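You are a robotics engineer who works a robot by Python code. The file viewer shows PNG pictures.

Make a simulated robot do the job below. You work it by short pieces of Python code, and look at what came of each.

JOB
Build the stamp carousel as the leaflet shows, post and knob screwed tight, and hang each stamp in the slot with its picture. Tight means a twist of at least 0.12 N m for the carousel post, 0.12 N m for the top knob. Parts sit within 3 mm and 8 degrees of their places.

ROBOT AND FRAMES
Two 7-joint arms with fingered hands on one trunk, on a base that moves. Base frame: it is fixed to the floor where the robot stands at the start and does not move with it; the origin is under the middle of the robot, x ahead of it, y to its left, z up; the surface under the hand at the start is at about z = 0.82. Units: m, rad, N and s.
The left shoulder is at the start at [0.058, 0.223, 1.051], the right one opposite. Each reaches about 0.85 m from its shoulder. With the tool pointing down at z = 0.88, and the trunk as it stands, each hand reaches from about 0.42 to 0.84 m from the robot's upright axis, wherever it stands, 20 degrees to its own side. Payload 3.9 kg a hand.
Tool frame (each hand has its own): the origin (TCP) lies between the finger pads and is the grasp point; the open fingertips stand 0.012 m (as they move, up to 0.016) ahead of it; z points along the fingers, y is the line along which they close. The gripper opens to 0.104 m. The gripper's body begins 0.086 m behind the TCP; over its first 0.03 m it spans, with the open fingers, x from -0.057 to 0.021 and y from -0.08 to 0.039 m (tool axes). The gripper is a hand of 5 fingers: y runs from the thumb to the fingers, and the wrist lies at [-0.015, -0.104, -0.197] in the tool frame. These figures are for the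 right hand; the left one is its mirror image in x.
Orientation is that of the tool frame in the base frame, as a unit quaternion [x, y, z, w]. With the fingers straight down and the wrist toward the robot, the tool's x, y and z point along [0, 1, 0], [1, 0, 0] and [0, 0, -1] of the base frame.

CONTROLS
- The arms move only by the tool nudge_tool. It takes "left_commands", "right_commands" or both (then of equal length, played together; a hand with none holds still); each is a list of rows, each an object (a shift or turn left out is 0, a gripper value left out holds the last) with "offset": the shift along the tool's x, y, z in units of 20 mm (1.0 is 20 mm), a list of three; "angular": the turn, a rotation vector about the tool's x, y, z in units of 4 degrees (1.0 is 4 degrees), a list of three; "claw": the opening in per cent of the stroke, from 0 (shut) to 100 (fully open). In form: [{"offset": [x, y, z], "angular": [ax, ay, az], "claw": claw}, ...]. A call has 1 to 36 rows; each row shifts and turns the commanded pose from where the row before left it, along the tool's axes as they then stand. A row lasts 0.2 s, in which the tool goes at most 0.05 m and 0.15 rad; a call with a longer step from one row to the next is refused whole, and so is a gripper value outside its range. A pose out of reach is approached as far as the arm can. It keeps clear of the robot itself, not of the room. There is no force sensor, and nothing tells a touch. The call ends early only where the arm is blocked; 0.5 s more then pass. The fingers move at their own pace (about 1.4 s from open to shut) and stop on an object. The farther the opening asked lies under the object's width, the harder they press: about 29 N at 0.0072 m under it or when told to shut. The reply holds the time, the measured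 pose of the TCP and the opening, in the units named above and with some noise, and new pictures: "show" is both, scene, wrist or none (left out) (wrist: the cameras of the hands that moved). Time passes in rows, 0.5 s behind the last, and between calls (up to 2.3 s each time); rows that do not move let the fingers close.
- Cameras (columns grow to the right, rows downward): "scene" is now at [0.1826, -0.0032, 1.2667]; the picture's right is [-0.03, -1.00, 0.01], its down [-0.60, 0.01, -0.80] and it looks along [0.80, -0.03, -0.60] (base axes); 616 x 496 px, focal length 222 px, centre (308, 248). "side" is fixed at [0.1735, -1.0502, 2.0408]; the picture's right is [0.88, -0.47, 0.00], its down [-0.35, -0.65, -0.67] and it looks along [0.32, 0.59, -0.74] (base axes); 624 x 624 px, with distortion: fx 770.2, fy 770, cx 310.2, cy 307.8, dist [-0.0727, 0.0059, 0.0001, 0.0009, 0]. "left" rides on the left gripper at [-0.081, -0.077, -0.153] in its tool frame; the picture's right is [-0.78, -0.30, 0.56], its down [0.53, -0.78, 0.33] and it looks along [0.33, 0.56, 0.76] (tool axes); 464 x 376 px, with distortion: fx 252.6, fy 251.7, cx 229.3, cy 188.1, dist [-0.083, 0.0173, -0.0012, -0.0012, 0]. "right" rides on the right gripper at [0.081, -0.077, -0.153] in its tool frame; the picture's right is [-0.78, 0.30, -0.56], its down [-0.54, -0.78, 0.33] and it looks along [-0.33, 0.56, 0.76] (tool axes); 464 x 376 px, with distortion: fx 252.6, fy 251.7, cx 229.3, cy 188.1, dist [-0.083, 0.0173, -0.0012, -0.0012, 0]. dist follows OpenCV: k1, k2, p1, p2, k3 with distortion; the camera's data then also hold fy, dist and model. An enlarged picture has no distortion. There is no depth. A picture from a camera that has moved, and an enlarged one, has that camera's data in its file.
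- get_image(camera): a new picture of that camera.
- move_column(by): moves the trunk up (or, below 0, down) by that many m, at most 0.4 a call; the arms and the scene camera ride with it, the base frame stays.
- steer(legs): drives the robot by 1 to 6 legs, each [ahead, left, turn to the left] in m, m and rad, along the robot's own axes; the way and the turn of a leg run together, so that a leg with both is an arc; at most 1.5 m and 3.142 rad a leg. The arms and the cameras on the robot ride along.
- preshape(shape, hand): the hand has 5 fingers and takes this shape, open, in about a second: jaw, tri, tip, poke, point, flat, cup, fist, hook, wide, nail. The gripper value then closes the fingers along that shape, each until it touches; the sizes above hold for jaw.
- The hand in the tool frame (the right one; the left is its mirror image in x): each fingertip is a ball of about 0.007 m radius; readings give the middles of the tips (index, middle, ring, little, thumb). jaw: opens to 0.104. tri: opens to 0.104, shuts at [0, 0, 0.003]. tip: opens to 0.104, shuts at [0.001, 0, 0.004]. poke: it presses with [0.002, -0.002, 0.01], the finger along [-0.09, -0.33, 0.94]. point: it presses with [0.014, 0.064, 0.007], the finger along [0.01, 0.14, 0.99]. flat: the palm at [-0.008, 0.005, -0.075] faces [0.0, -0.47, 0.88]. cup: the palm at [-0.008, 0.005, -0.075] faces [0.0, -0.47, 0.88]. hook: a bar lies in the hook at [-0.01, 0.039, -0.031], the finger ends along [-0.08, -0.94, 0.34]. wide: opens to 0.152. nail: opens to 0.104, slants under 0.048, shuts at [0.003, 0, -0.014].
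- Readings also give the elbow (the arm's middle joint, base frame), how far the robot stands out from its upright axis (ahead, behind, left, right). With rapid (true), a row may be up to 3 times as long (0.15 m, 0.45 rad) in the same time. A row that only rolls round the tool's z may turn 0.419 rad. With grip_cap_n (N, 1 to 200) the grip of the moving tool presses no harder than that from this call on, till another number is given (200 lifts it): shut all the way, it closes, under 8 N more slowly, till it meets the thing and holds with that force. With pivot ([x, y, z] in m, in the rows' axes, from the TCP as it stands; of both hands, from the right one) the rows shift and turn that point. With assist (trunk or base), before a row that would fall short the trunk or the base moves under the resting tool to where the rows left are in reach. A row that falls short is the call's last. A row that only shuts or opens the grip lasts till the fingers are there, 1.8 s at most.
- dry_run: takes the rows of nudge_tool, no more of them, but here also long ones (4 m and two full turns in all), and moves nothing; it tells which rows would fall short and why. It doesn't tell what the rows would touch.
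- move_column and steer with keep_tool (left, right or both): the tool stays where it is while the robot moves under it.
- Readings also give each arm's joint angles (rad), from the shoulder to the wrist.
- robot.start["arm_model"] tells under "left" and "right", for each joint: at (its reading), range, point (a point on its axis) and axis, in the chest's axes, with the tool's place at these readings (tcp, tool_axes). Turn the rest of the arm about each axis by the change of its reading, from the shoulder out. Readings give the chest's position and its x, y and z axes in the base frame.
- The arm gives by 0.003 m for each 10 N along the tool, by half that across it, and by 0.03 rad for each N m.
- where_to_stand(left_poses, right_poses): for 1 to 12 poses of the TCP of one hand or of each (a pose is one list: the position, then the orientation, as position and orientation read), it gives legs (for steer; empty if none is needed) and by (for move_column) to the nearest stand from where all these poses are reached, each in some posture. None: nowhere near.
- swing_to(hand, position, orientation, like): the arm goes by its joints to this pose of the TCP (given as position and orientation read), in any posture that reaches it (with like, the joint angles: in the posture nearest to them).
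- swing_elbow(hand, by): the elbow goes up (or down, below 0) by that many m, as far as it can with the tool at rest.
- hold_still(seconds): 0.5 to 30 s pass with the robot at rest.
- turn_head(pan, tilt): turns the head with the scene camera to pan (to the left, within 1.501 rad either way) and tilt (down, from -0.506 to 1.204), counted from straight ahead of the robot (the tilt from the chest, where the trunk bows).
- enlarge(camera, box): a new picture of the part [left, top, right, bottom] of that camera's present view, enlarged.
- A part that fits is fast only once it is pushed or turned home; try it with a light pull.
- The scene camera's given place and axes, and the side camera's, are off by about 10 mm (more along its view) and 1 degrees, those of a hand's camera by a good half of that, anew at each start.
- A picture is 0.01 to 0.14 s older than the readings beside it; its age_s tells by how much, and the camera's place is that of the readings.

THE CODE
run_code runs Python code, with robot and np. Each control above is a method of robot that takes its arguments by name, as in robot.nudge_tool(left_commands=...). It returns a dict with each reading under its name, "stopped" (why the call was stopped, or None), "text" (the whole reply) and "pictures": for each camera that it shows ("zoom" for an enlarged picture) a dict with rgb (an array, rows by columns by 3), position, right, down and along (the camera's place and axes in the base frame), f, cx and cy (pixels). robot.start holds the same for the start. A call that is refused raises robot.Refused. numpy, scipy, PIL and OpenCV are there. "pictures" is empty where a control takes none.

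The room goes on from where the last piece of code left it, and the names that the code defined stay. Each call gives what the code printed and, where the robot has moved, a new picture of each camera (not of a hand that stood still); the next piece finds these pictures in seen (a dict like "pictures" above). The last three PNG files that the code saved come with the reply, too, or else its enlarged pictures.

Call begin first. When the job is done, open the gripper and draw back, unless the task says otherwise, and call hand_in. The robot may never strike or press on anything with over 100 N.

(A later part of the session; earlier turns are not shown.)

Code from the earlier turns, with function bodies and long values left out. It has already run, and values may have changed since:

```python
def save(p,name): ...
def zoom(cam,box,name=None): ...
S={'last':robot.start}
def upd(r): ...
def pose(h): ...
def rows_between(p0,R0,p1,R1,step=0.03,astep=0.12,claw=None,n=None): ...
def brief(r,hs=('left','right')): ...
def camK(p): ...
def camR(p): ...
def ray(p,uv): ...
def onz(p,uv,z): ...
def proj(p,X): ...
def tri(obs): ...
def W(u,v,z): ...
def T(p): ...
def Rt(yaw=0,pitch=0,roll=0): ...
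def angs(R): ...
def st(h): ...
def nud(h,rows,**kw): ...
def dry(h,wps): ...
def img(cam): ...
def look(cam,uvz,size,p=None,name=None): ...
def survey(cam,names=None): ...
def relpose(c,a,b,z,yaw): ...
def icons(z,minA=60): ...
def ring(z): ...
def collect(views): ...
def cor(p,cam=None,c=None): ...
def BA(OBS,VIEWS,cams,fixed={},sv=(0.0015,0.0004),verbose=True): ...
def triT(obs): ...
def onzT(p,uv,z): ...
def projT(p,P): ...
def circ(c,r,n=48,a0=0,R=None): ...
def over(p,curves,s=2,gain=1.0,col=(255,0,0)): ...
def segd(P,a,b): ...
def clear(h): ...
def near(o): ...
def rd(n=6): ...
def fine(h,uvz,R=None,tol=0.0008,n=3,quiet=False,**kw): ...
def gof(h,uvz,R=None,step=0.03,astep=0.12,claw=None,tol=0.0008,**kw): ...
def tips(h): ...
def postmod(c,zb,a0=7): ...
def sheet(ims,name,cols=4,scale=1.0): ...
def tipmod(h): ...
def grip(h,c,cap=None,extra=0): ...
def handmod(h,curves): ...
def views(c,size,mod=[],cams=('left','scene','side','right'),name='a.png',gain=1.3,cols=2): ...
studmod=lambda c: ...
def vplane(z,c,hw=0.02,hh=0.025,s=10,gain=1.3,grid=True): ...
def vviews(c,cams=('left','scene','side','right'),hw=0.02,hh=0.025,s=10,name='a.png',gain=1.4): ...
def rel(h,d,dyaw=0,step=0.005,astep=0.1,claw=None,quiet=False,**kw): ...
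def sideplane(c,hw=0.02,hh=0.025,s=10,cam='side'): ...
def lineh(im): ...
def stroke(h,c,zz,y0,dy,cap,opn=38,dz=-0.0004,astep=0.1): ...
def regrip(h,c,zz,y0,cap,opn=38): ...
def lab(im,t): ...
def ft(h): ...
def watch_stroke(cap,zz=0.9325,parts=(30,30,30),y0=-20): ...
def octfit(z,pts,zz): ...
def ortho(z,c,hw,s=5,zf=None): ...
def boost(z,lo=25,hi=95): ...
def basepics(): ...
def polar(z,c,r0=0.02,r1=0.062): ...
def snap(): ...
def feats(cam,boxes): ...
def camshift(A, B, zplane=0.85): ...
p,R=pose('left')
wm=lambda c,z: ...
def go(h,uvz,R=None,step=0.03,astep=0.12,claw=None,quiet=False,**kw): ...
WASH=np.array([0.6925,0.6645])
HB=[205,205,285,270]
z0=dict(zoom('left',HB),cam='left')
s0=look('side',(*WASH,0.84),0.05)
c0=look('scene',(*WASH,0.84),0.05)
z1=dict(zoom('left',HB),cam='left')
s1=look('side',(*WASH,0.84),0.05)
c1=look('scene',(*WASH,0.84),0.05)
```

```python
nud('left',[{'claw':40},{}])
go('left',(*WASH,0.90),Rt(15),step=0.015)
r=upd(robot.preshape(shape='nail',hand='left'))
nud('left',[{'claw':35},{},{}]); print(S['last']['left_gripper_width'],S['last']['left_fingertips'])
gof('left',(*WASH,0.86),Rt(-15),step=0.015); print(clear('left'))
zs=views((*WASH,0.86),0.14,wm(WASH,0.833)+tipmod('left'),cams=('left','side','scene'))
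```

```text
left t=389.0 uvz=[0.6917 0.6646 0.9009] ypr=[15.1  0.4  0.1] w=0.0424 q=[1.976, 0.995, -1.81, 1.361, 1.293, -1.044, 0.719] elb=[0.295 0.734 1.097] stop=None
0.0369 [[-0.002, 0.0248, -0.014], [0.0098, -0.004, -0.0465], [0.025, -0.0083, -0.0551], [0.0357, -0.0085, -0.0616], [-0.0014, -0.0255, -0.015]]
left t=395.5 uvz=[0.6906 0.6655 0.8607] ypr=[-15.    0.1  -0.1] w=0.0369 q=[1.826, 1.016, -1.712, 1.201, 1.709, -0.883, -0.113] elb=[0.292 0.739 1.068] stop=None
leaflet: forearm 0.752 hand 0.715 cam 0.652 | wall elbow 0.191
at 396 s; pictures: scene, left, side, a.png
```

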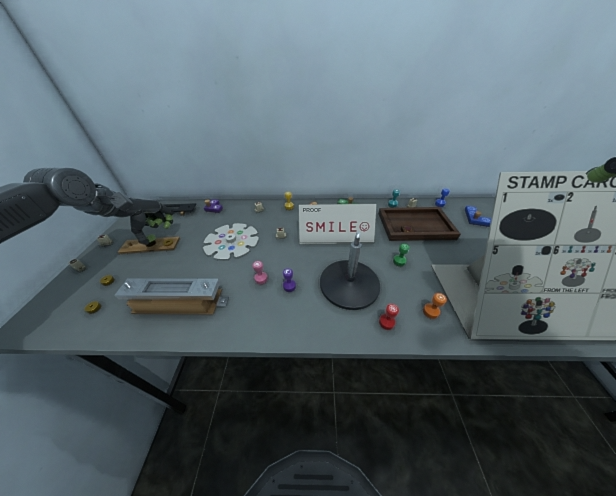

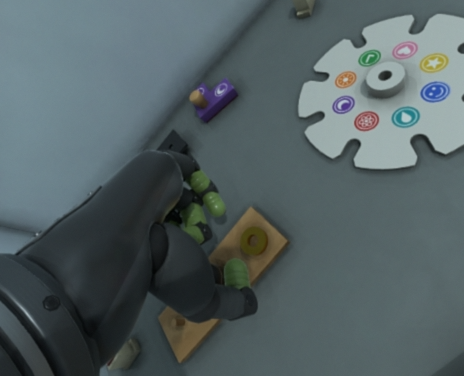

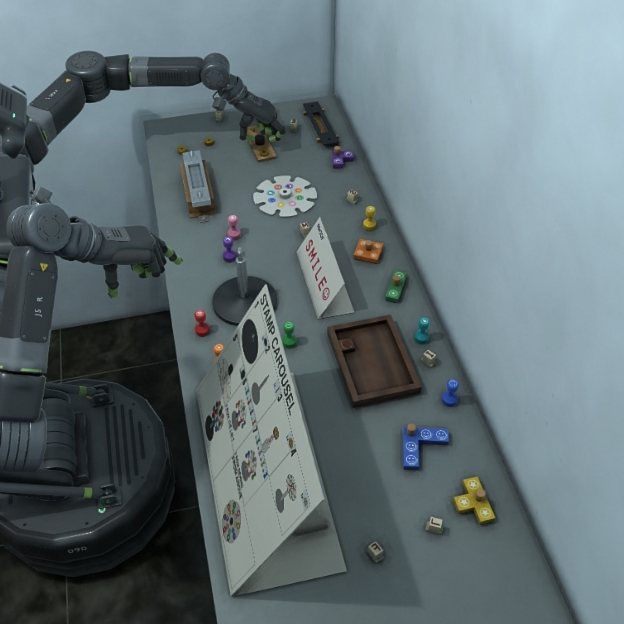

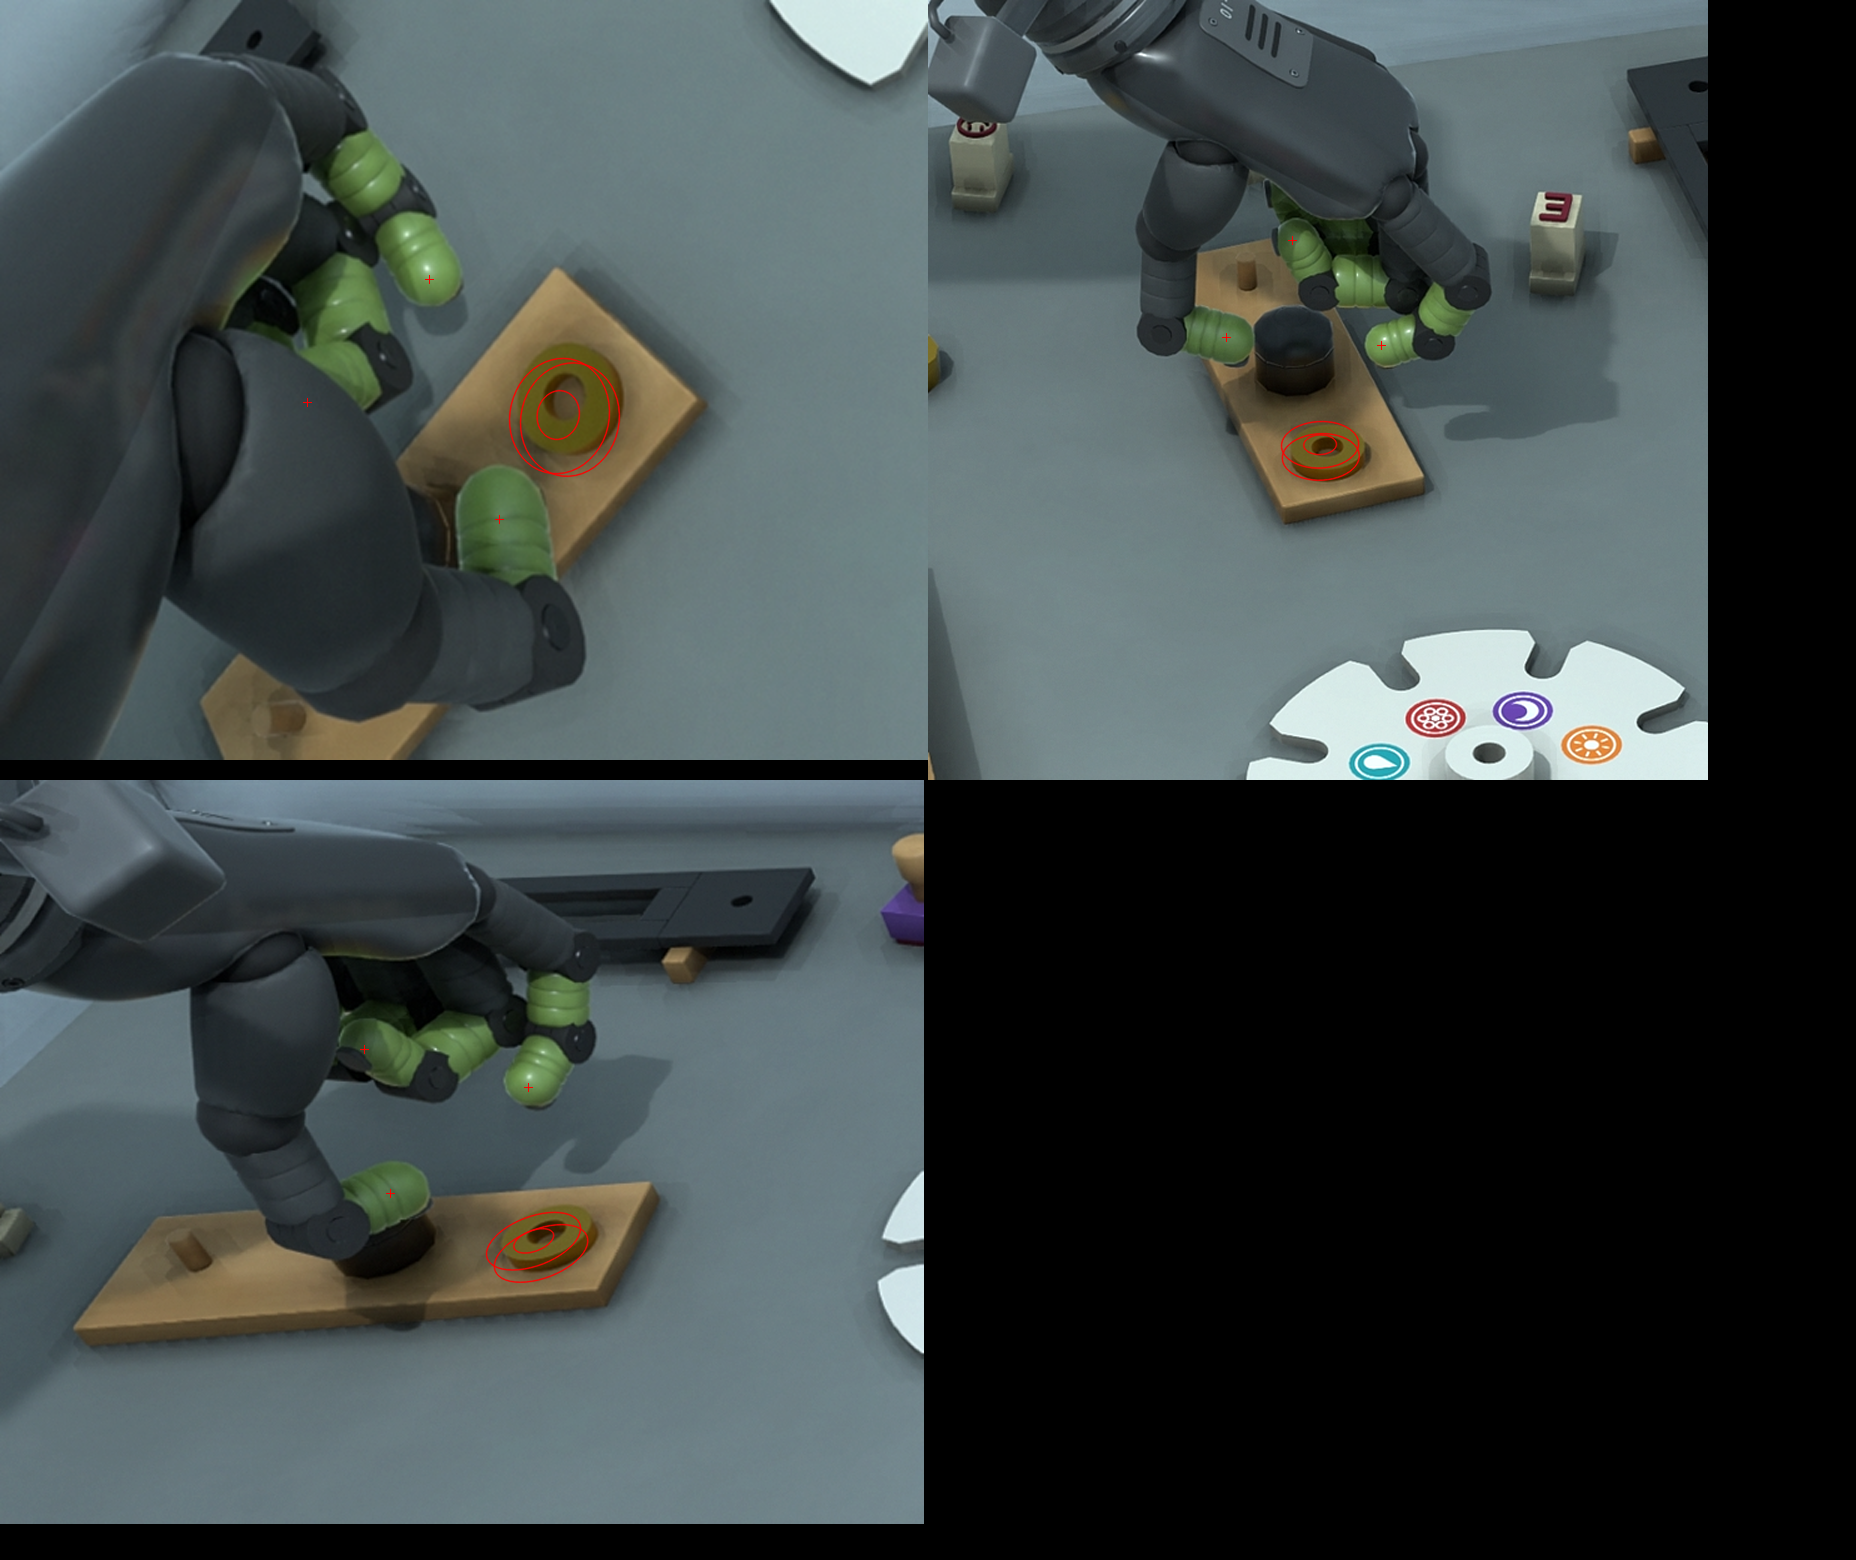

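```python
Xw,e=triT([(zs['left'],(565/2-.25,396/2-.25)),(zs['side'],(400/1.25,447/1.25)),(zs['scene'],(546/1.5,448/1.5))]);print(Xw,e,onzT(zs['left'],(565/2-.25,396/2-.25),0.833))
WASH=onzT(zs['left'],(565/2-.25,396/2-.25),0.833)[:2]*0.5+Xw[:2]*0.5
Rw=Rt(-10); off=T(Rw.apply([-0.0017,0,0]))
tw=np.array([*WASH,0])-off
gof('left',(tw[0],tw[1],0.828),Rw,step=0.01)
zs=views((*WASH,0.84),0.07,wm(WASH,0.833)+tipmod('left'),cams=('left','side','scene'))
```

```text
[0.6942 0.6599 0.8353] [0.0008, 0.0006, 0.0008] [0.6945 0.6605 0.833 ]
left t=399.0 uvz=[0.6947 0.6615 0.8285] ypr=[-9.8  0.1  0.2] w=0.0369 q=[1.82, 1.005, -1.796, 1.232, 1.63, -0.796, 0.054] elb=[0.294 0.737 1.066] stop=None
at 399 s; pictures: scene, left, side, a.png
```

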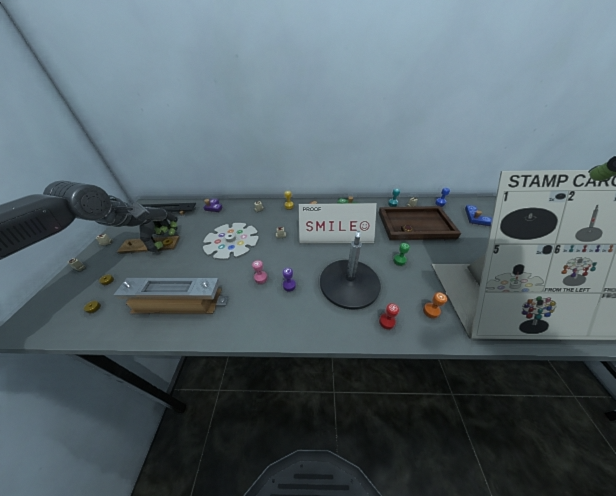

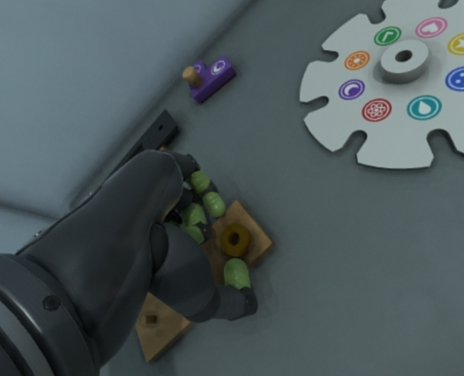

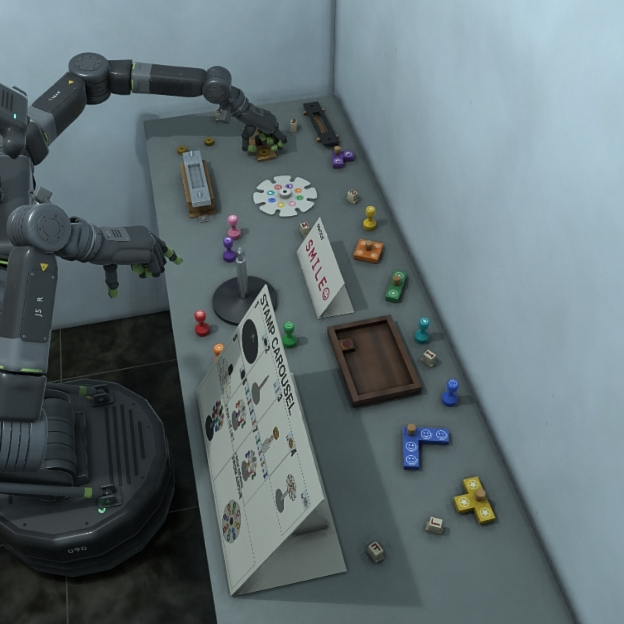

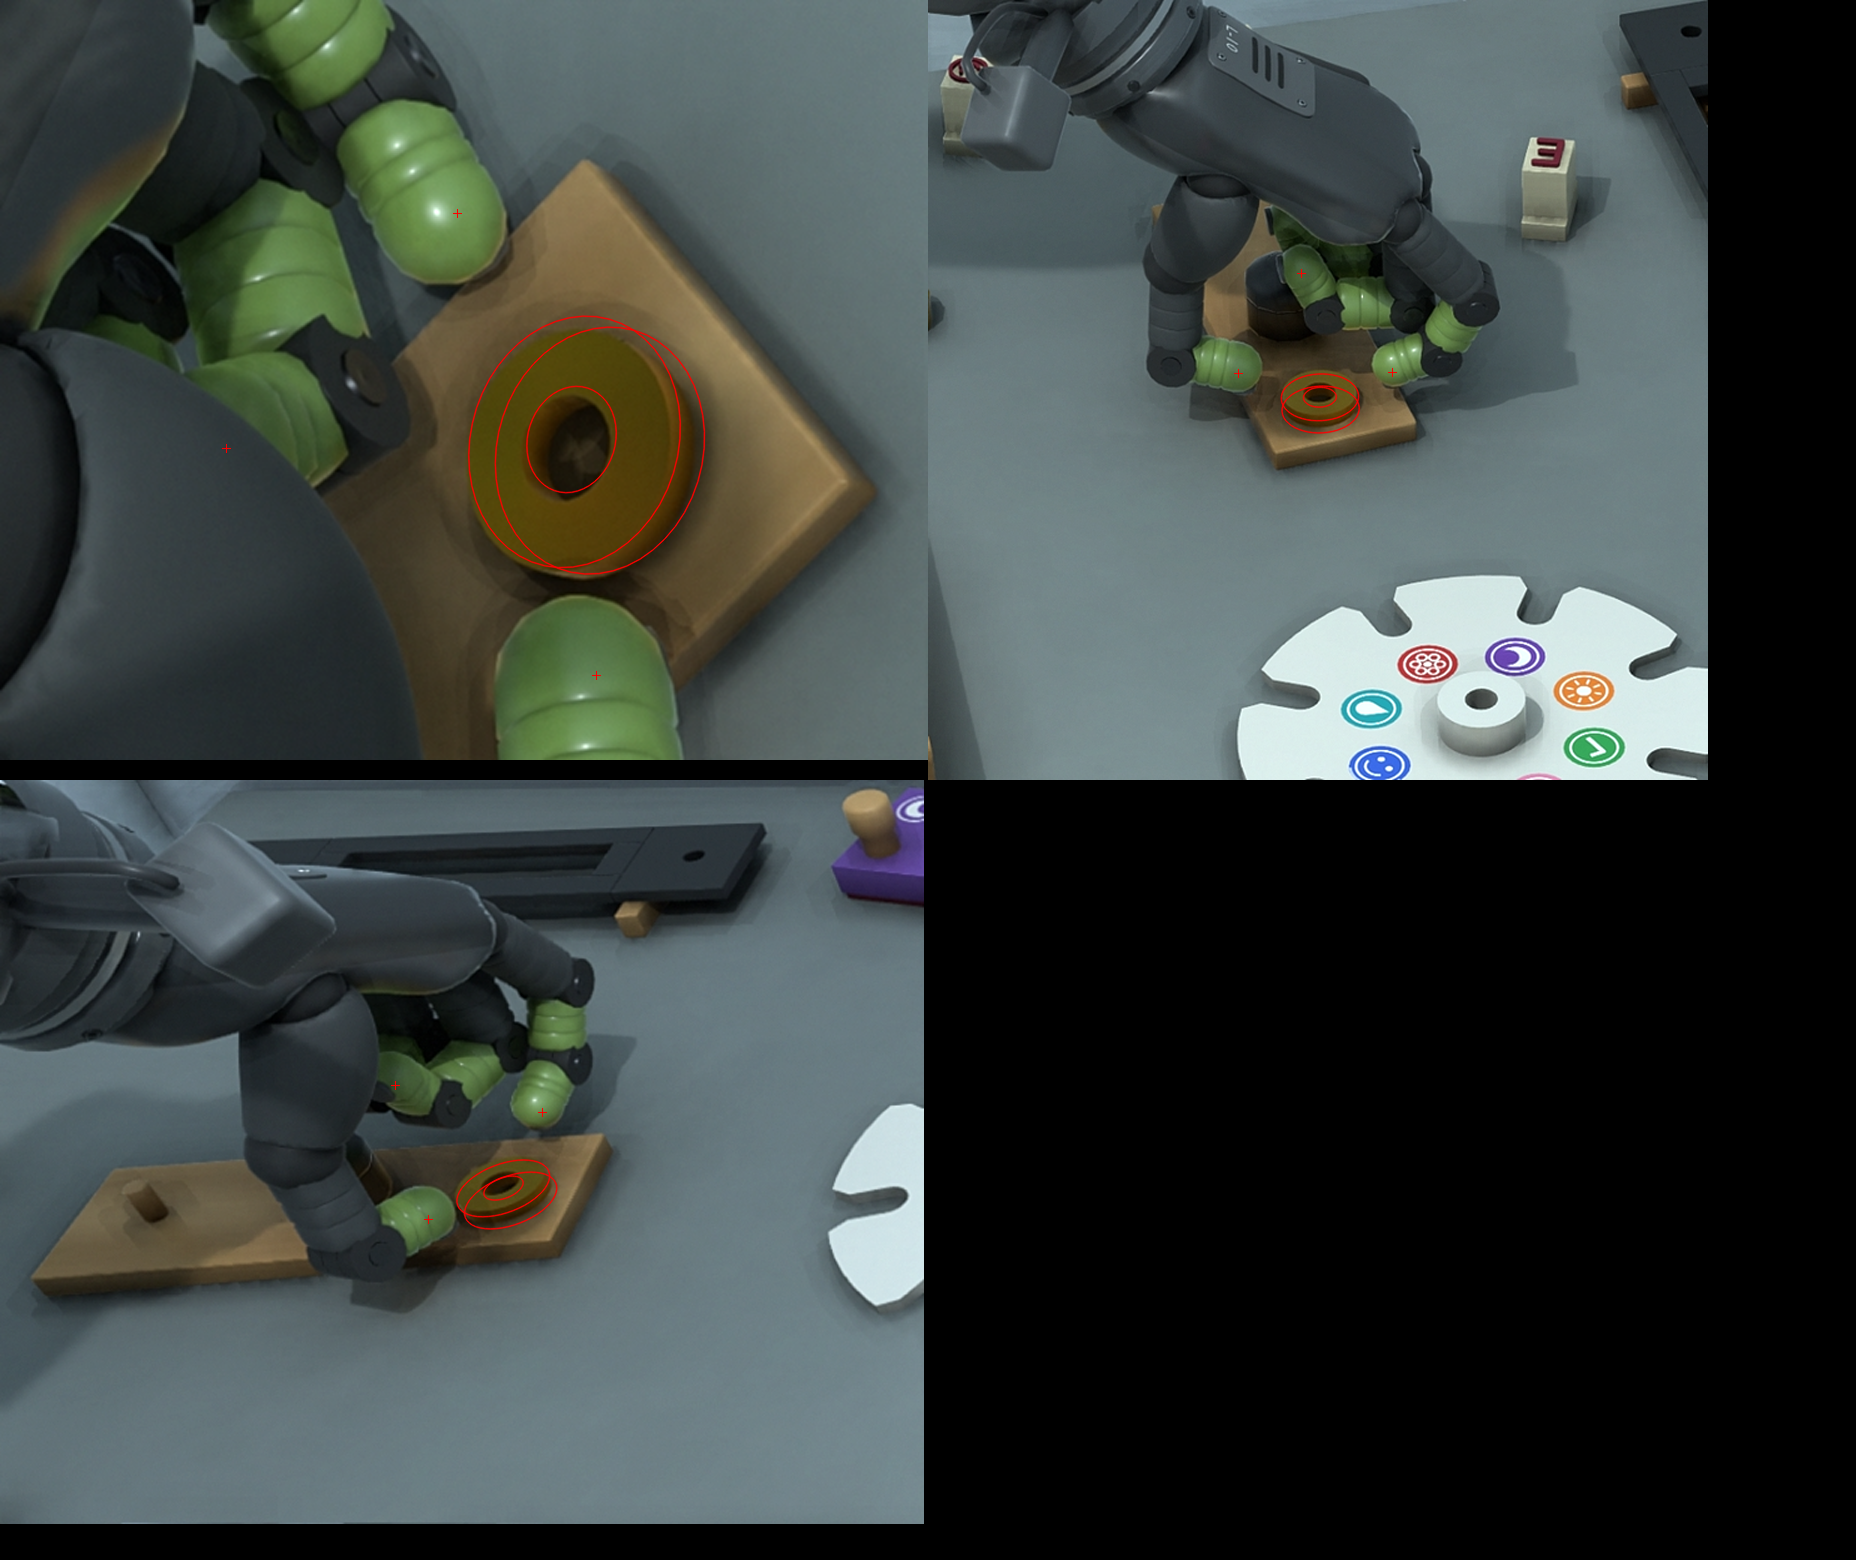

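```python
nud('left',[{'claw':30},{}]); print(S['last']['left_gripper_width'],ft('left'))
rel('left',(-0.0004,0,-0.0055),step=0.002)
rel('left',(0,0,-0.003),step=0.0015); print(ft('left'))
HB=[190,195,280,268]
def three(c): return [over(dict(zoom('left',HB),cam='left'),[],1.4,1.5),look('side',c,0.05),look('scene',c,0.05)]
ims=three((*WASH,0.84))
grip('left',0,5,4); st('left')
ims+=three((*WASH,0.84))
sheet(ims,'a.png',3)
```

```text
0.0314 [[-1.9, 22.5, -14.4], [9.8, -4.0, -46.5], [-1.6, -24.1, -14.6]]
left t=401.3 uvz=[0.6919 0.6595 0.825 ] ypr=[-10.3   0.1   0.1] w=0.0313 q=[1.812, 1.011, -1.794, 1.241, 1.63, -0.789, 0.047] elb=[0.293 0.739 1.064] stop=None
left t=402.0 uvz=[0.6918 0.6599 0.8221] ypr=[-10.3   0.2   0. ] w=0.0313 q=[1.803, 1.011, -1.792, 1.239, 1.628, -0.78, 0.047] elb=[0.291 0.736 1.061] stop=None
[[-1.9, 22.5, -14.4], [9.8, -4.0, -46.5], [-1.6, -24.1, -14.6]]
grip left 0.0202 [[-0.0028, 0.0176, -0.0133], [0.0087, -0.0043, -0.0549], [-0.0035, -0.0179, -0.0149]]
left t=403.7 uvz=[0.6915 0.6601 0.822 ] ypr=[-10.3   0.1   0.1] w=0.0202 q=[1.803, 1.011, -1.792, 1.239, 1.63, -0.782, 0.045] elb=[0.291 0.736 1.061] stop=None
at 404 s; pictures: scene, left, side, a.png
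```

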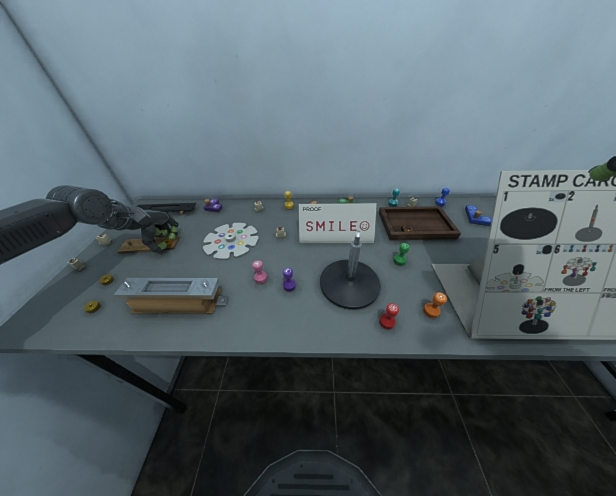

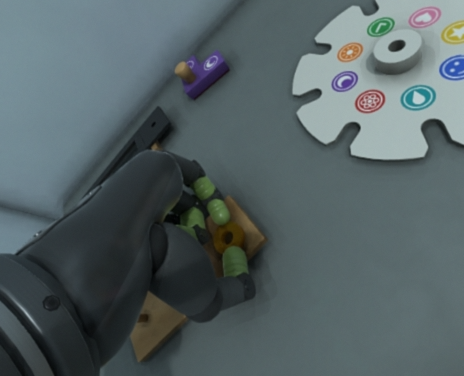

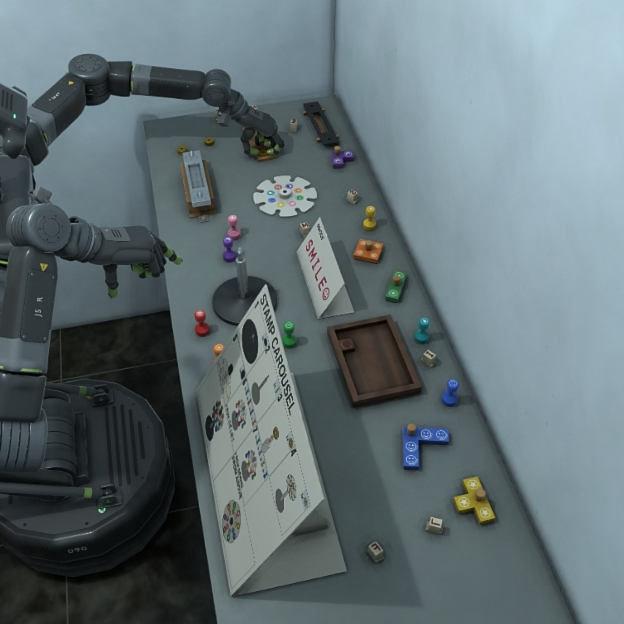

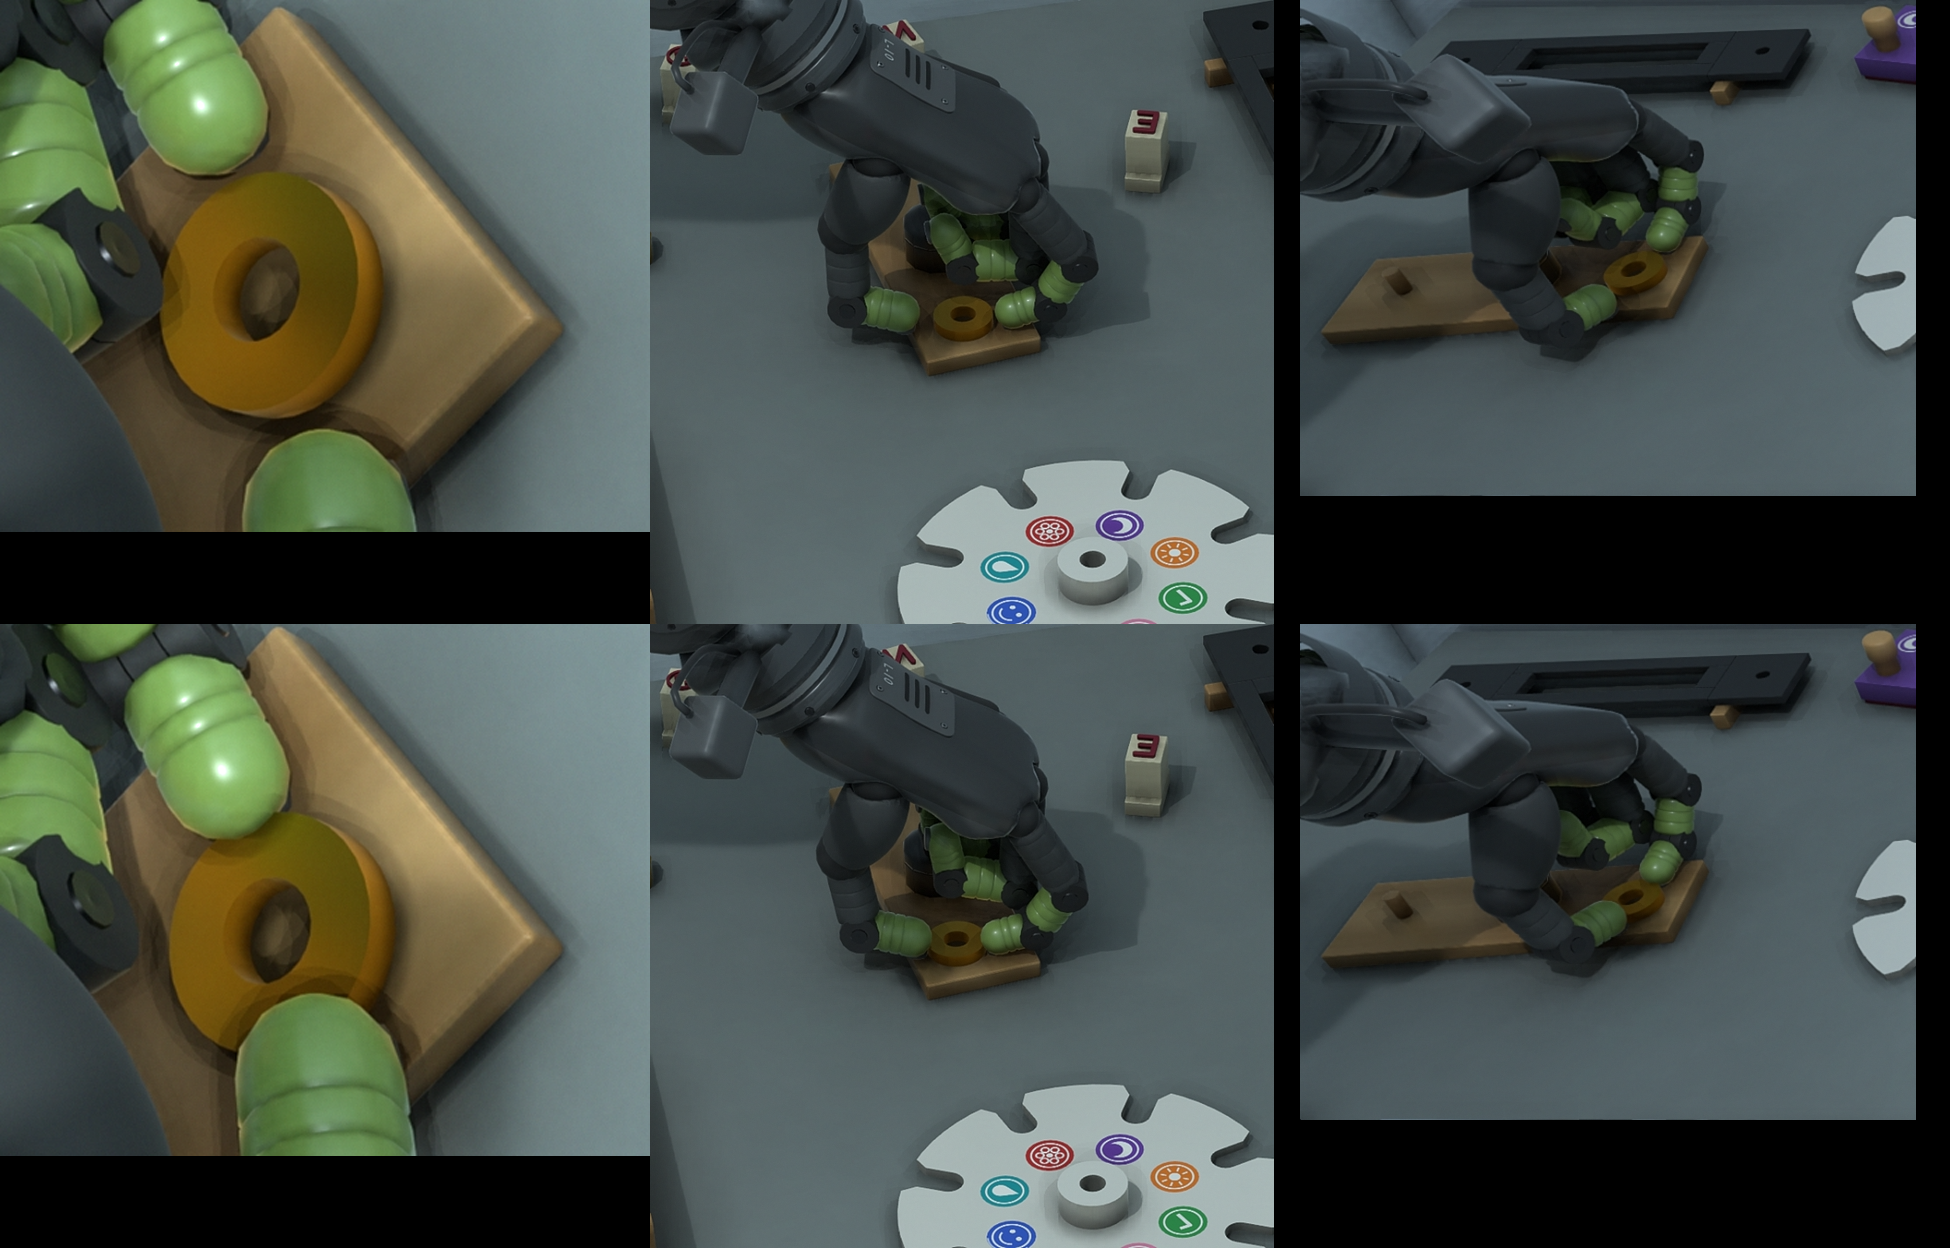

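```python
rel('left',(0,0,0.008),step=0.004); print(ft('left'))
ims=three((*WASH,0.845))
nud('left',[{}]*5); print(ft('left'))
ims+=three((*WASH,0.845))
sheet(ims,'a.png',3)
```

```text
left t=404.5 uvz=[0.6907 0.6605 0.8285] ypr=[-10.3   0.1   0.1] w=0.0194 q=[1.815, 1.014, -1.787, 1.248, 1.627, -0.798, 0.049] elb=[0.294 0.737 1.063] stop=None
[[-2.8, 17.6, -13.3], [9.4, -3.3, -56.6], [-3.5, -17.9, -14.9]]
[[-2.8, 17.6, -13.3], [9.4, -3.3, -56.6], [-3.5, -17.9, -14.9]]
at 406 s; pictures: scene, left, side, a.png
```

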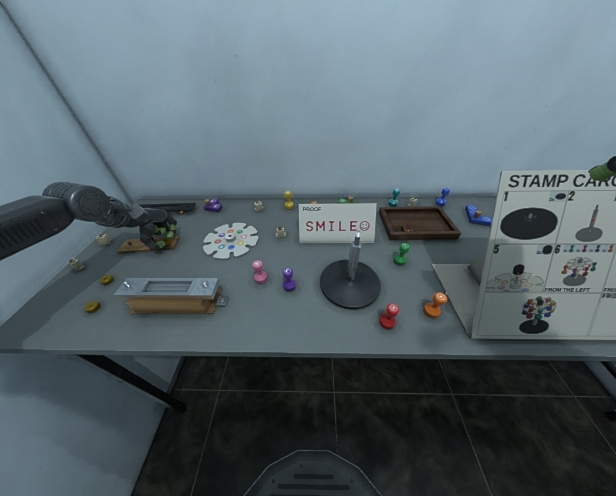

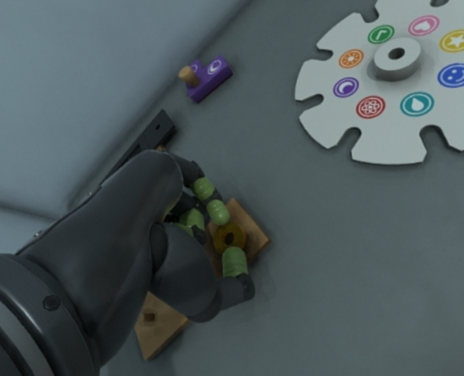

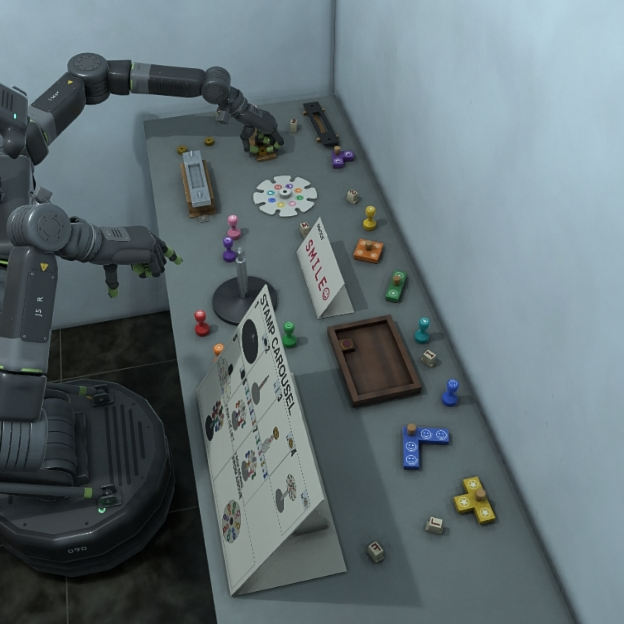

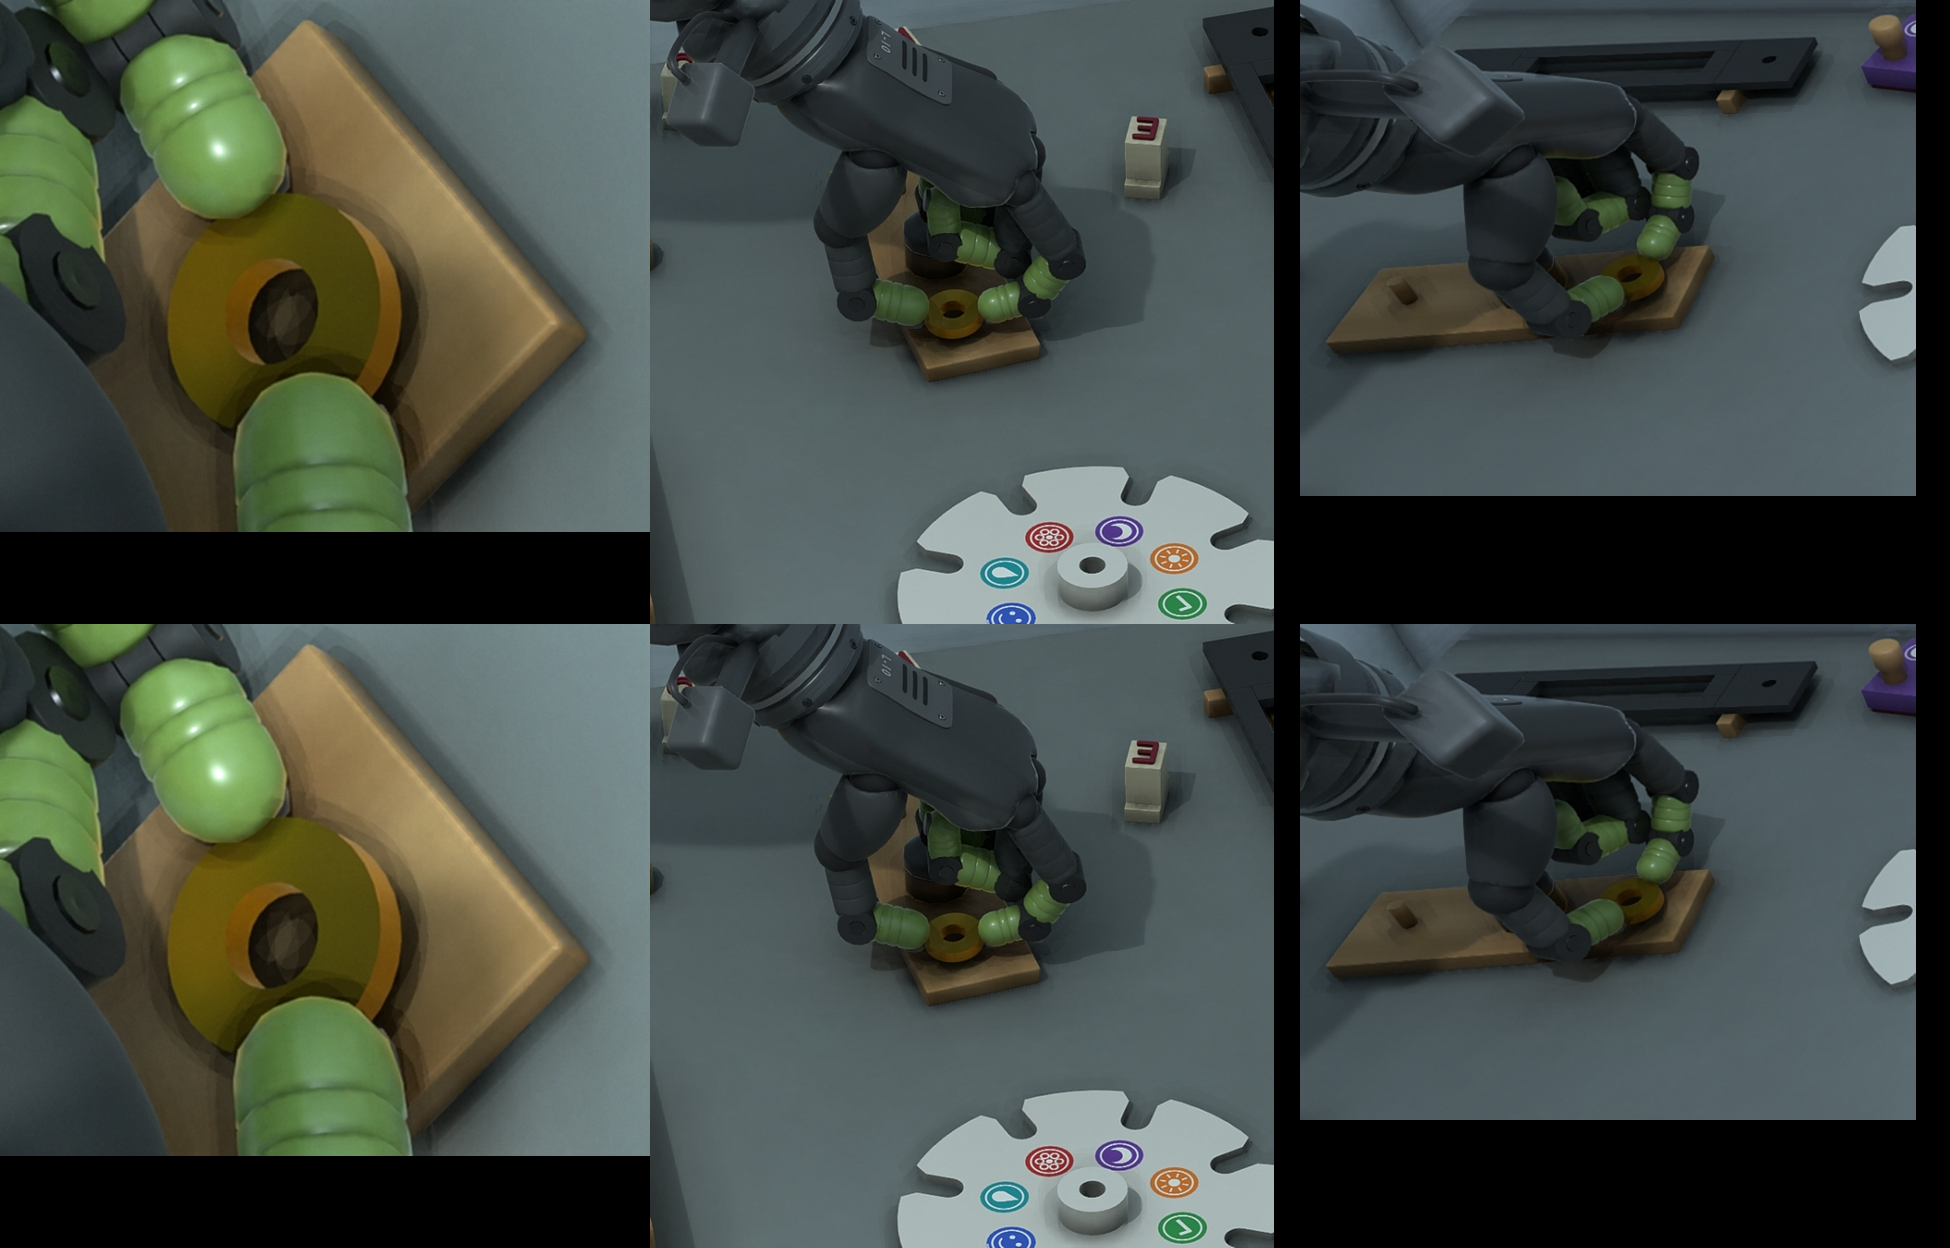

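```python
rel('left',(0,0,0.024),step=0.008)
w0=dict(zoom('left',HB),cam='left')
if S['last']['left_gripper_width']>0.015:
    go('left',(0.68,0.64,0.93),Rt(-10),step=0.012)
    go('left',(0.62,0.42,1.02),Rt(-15),step=0.018)
    gof('left',(0.559,0.163,1.005),Rt(-20),step=0.018)
w1=dict(zoom('left',HB),cam='left'); print(ft('left'))
sheet([over(w0,[],2,1.5),over(w1,[],2,1.5)],'b.png',2)
zs=vviews((0.558,0.161,0.995),name='a.png',hh=0.035,hw=0.025,s=10,cams=('left','scene','side','right'))
```

```text
left t=406.6 uvz=[0.6921 0.6614 0.8534] ypr=[-10.3   0.1   0.1] w=0.0194 q=[1.85, 1.012, -1.763, 1.237, 1.632, -0.855, 0.04] elb=[0.292 0.739 1.069] stop=None
left t=408.7 uvz=[0.6807 0.6407 0.9278] ypr=[-9.9 -0.1 -0.1] w=0.0194 q=[1.972, 1.025, -1.719, 1.325, 1.599, -1.018, 0.134] elb=[0.285 0.741 1.099] stop=None
left t=412.2 uvz=[0.6194 0.4203 1.0223] ypr=[-14.9  -0.3   0.2] w=0.0192 q=[2.168, 0.775, -1.676, 1.684, 1.511, -1.23, 0.688] elb=[0.327 0.684 1.164] stop=None
left t=417.9 uvz=[0.5587 0.1634 1.0048] ypr=[-20.2  -0.    0. ] w=0.0192 q=[2.213, 0.182, -1.641, 1.614, 1.452, -1.265, 1.145] elb=[0.396 0.51  1.193] stop=None
[[-2.8, 17.6, -13.3], [9.4, -3.3, -56.6], [-3.5, -17.9, -14.9]]
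at 418 s; pictures: scene, left, side, b.png, a.png
```

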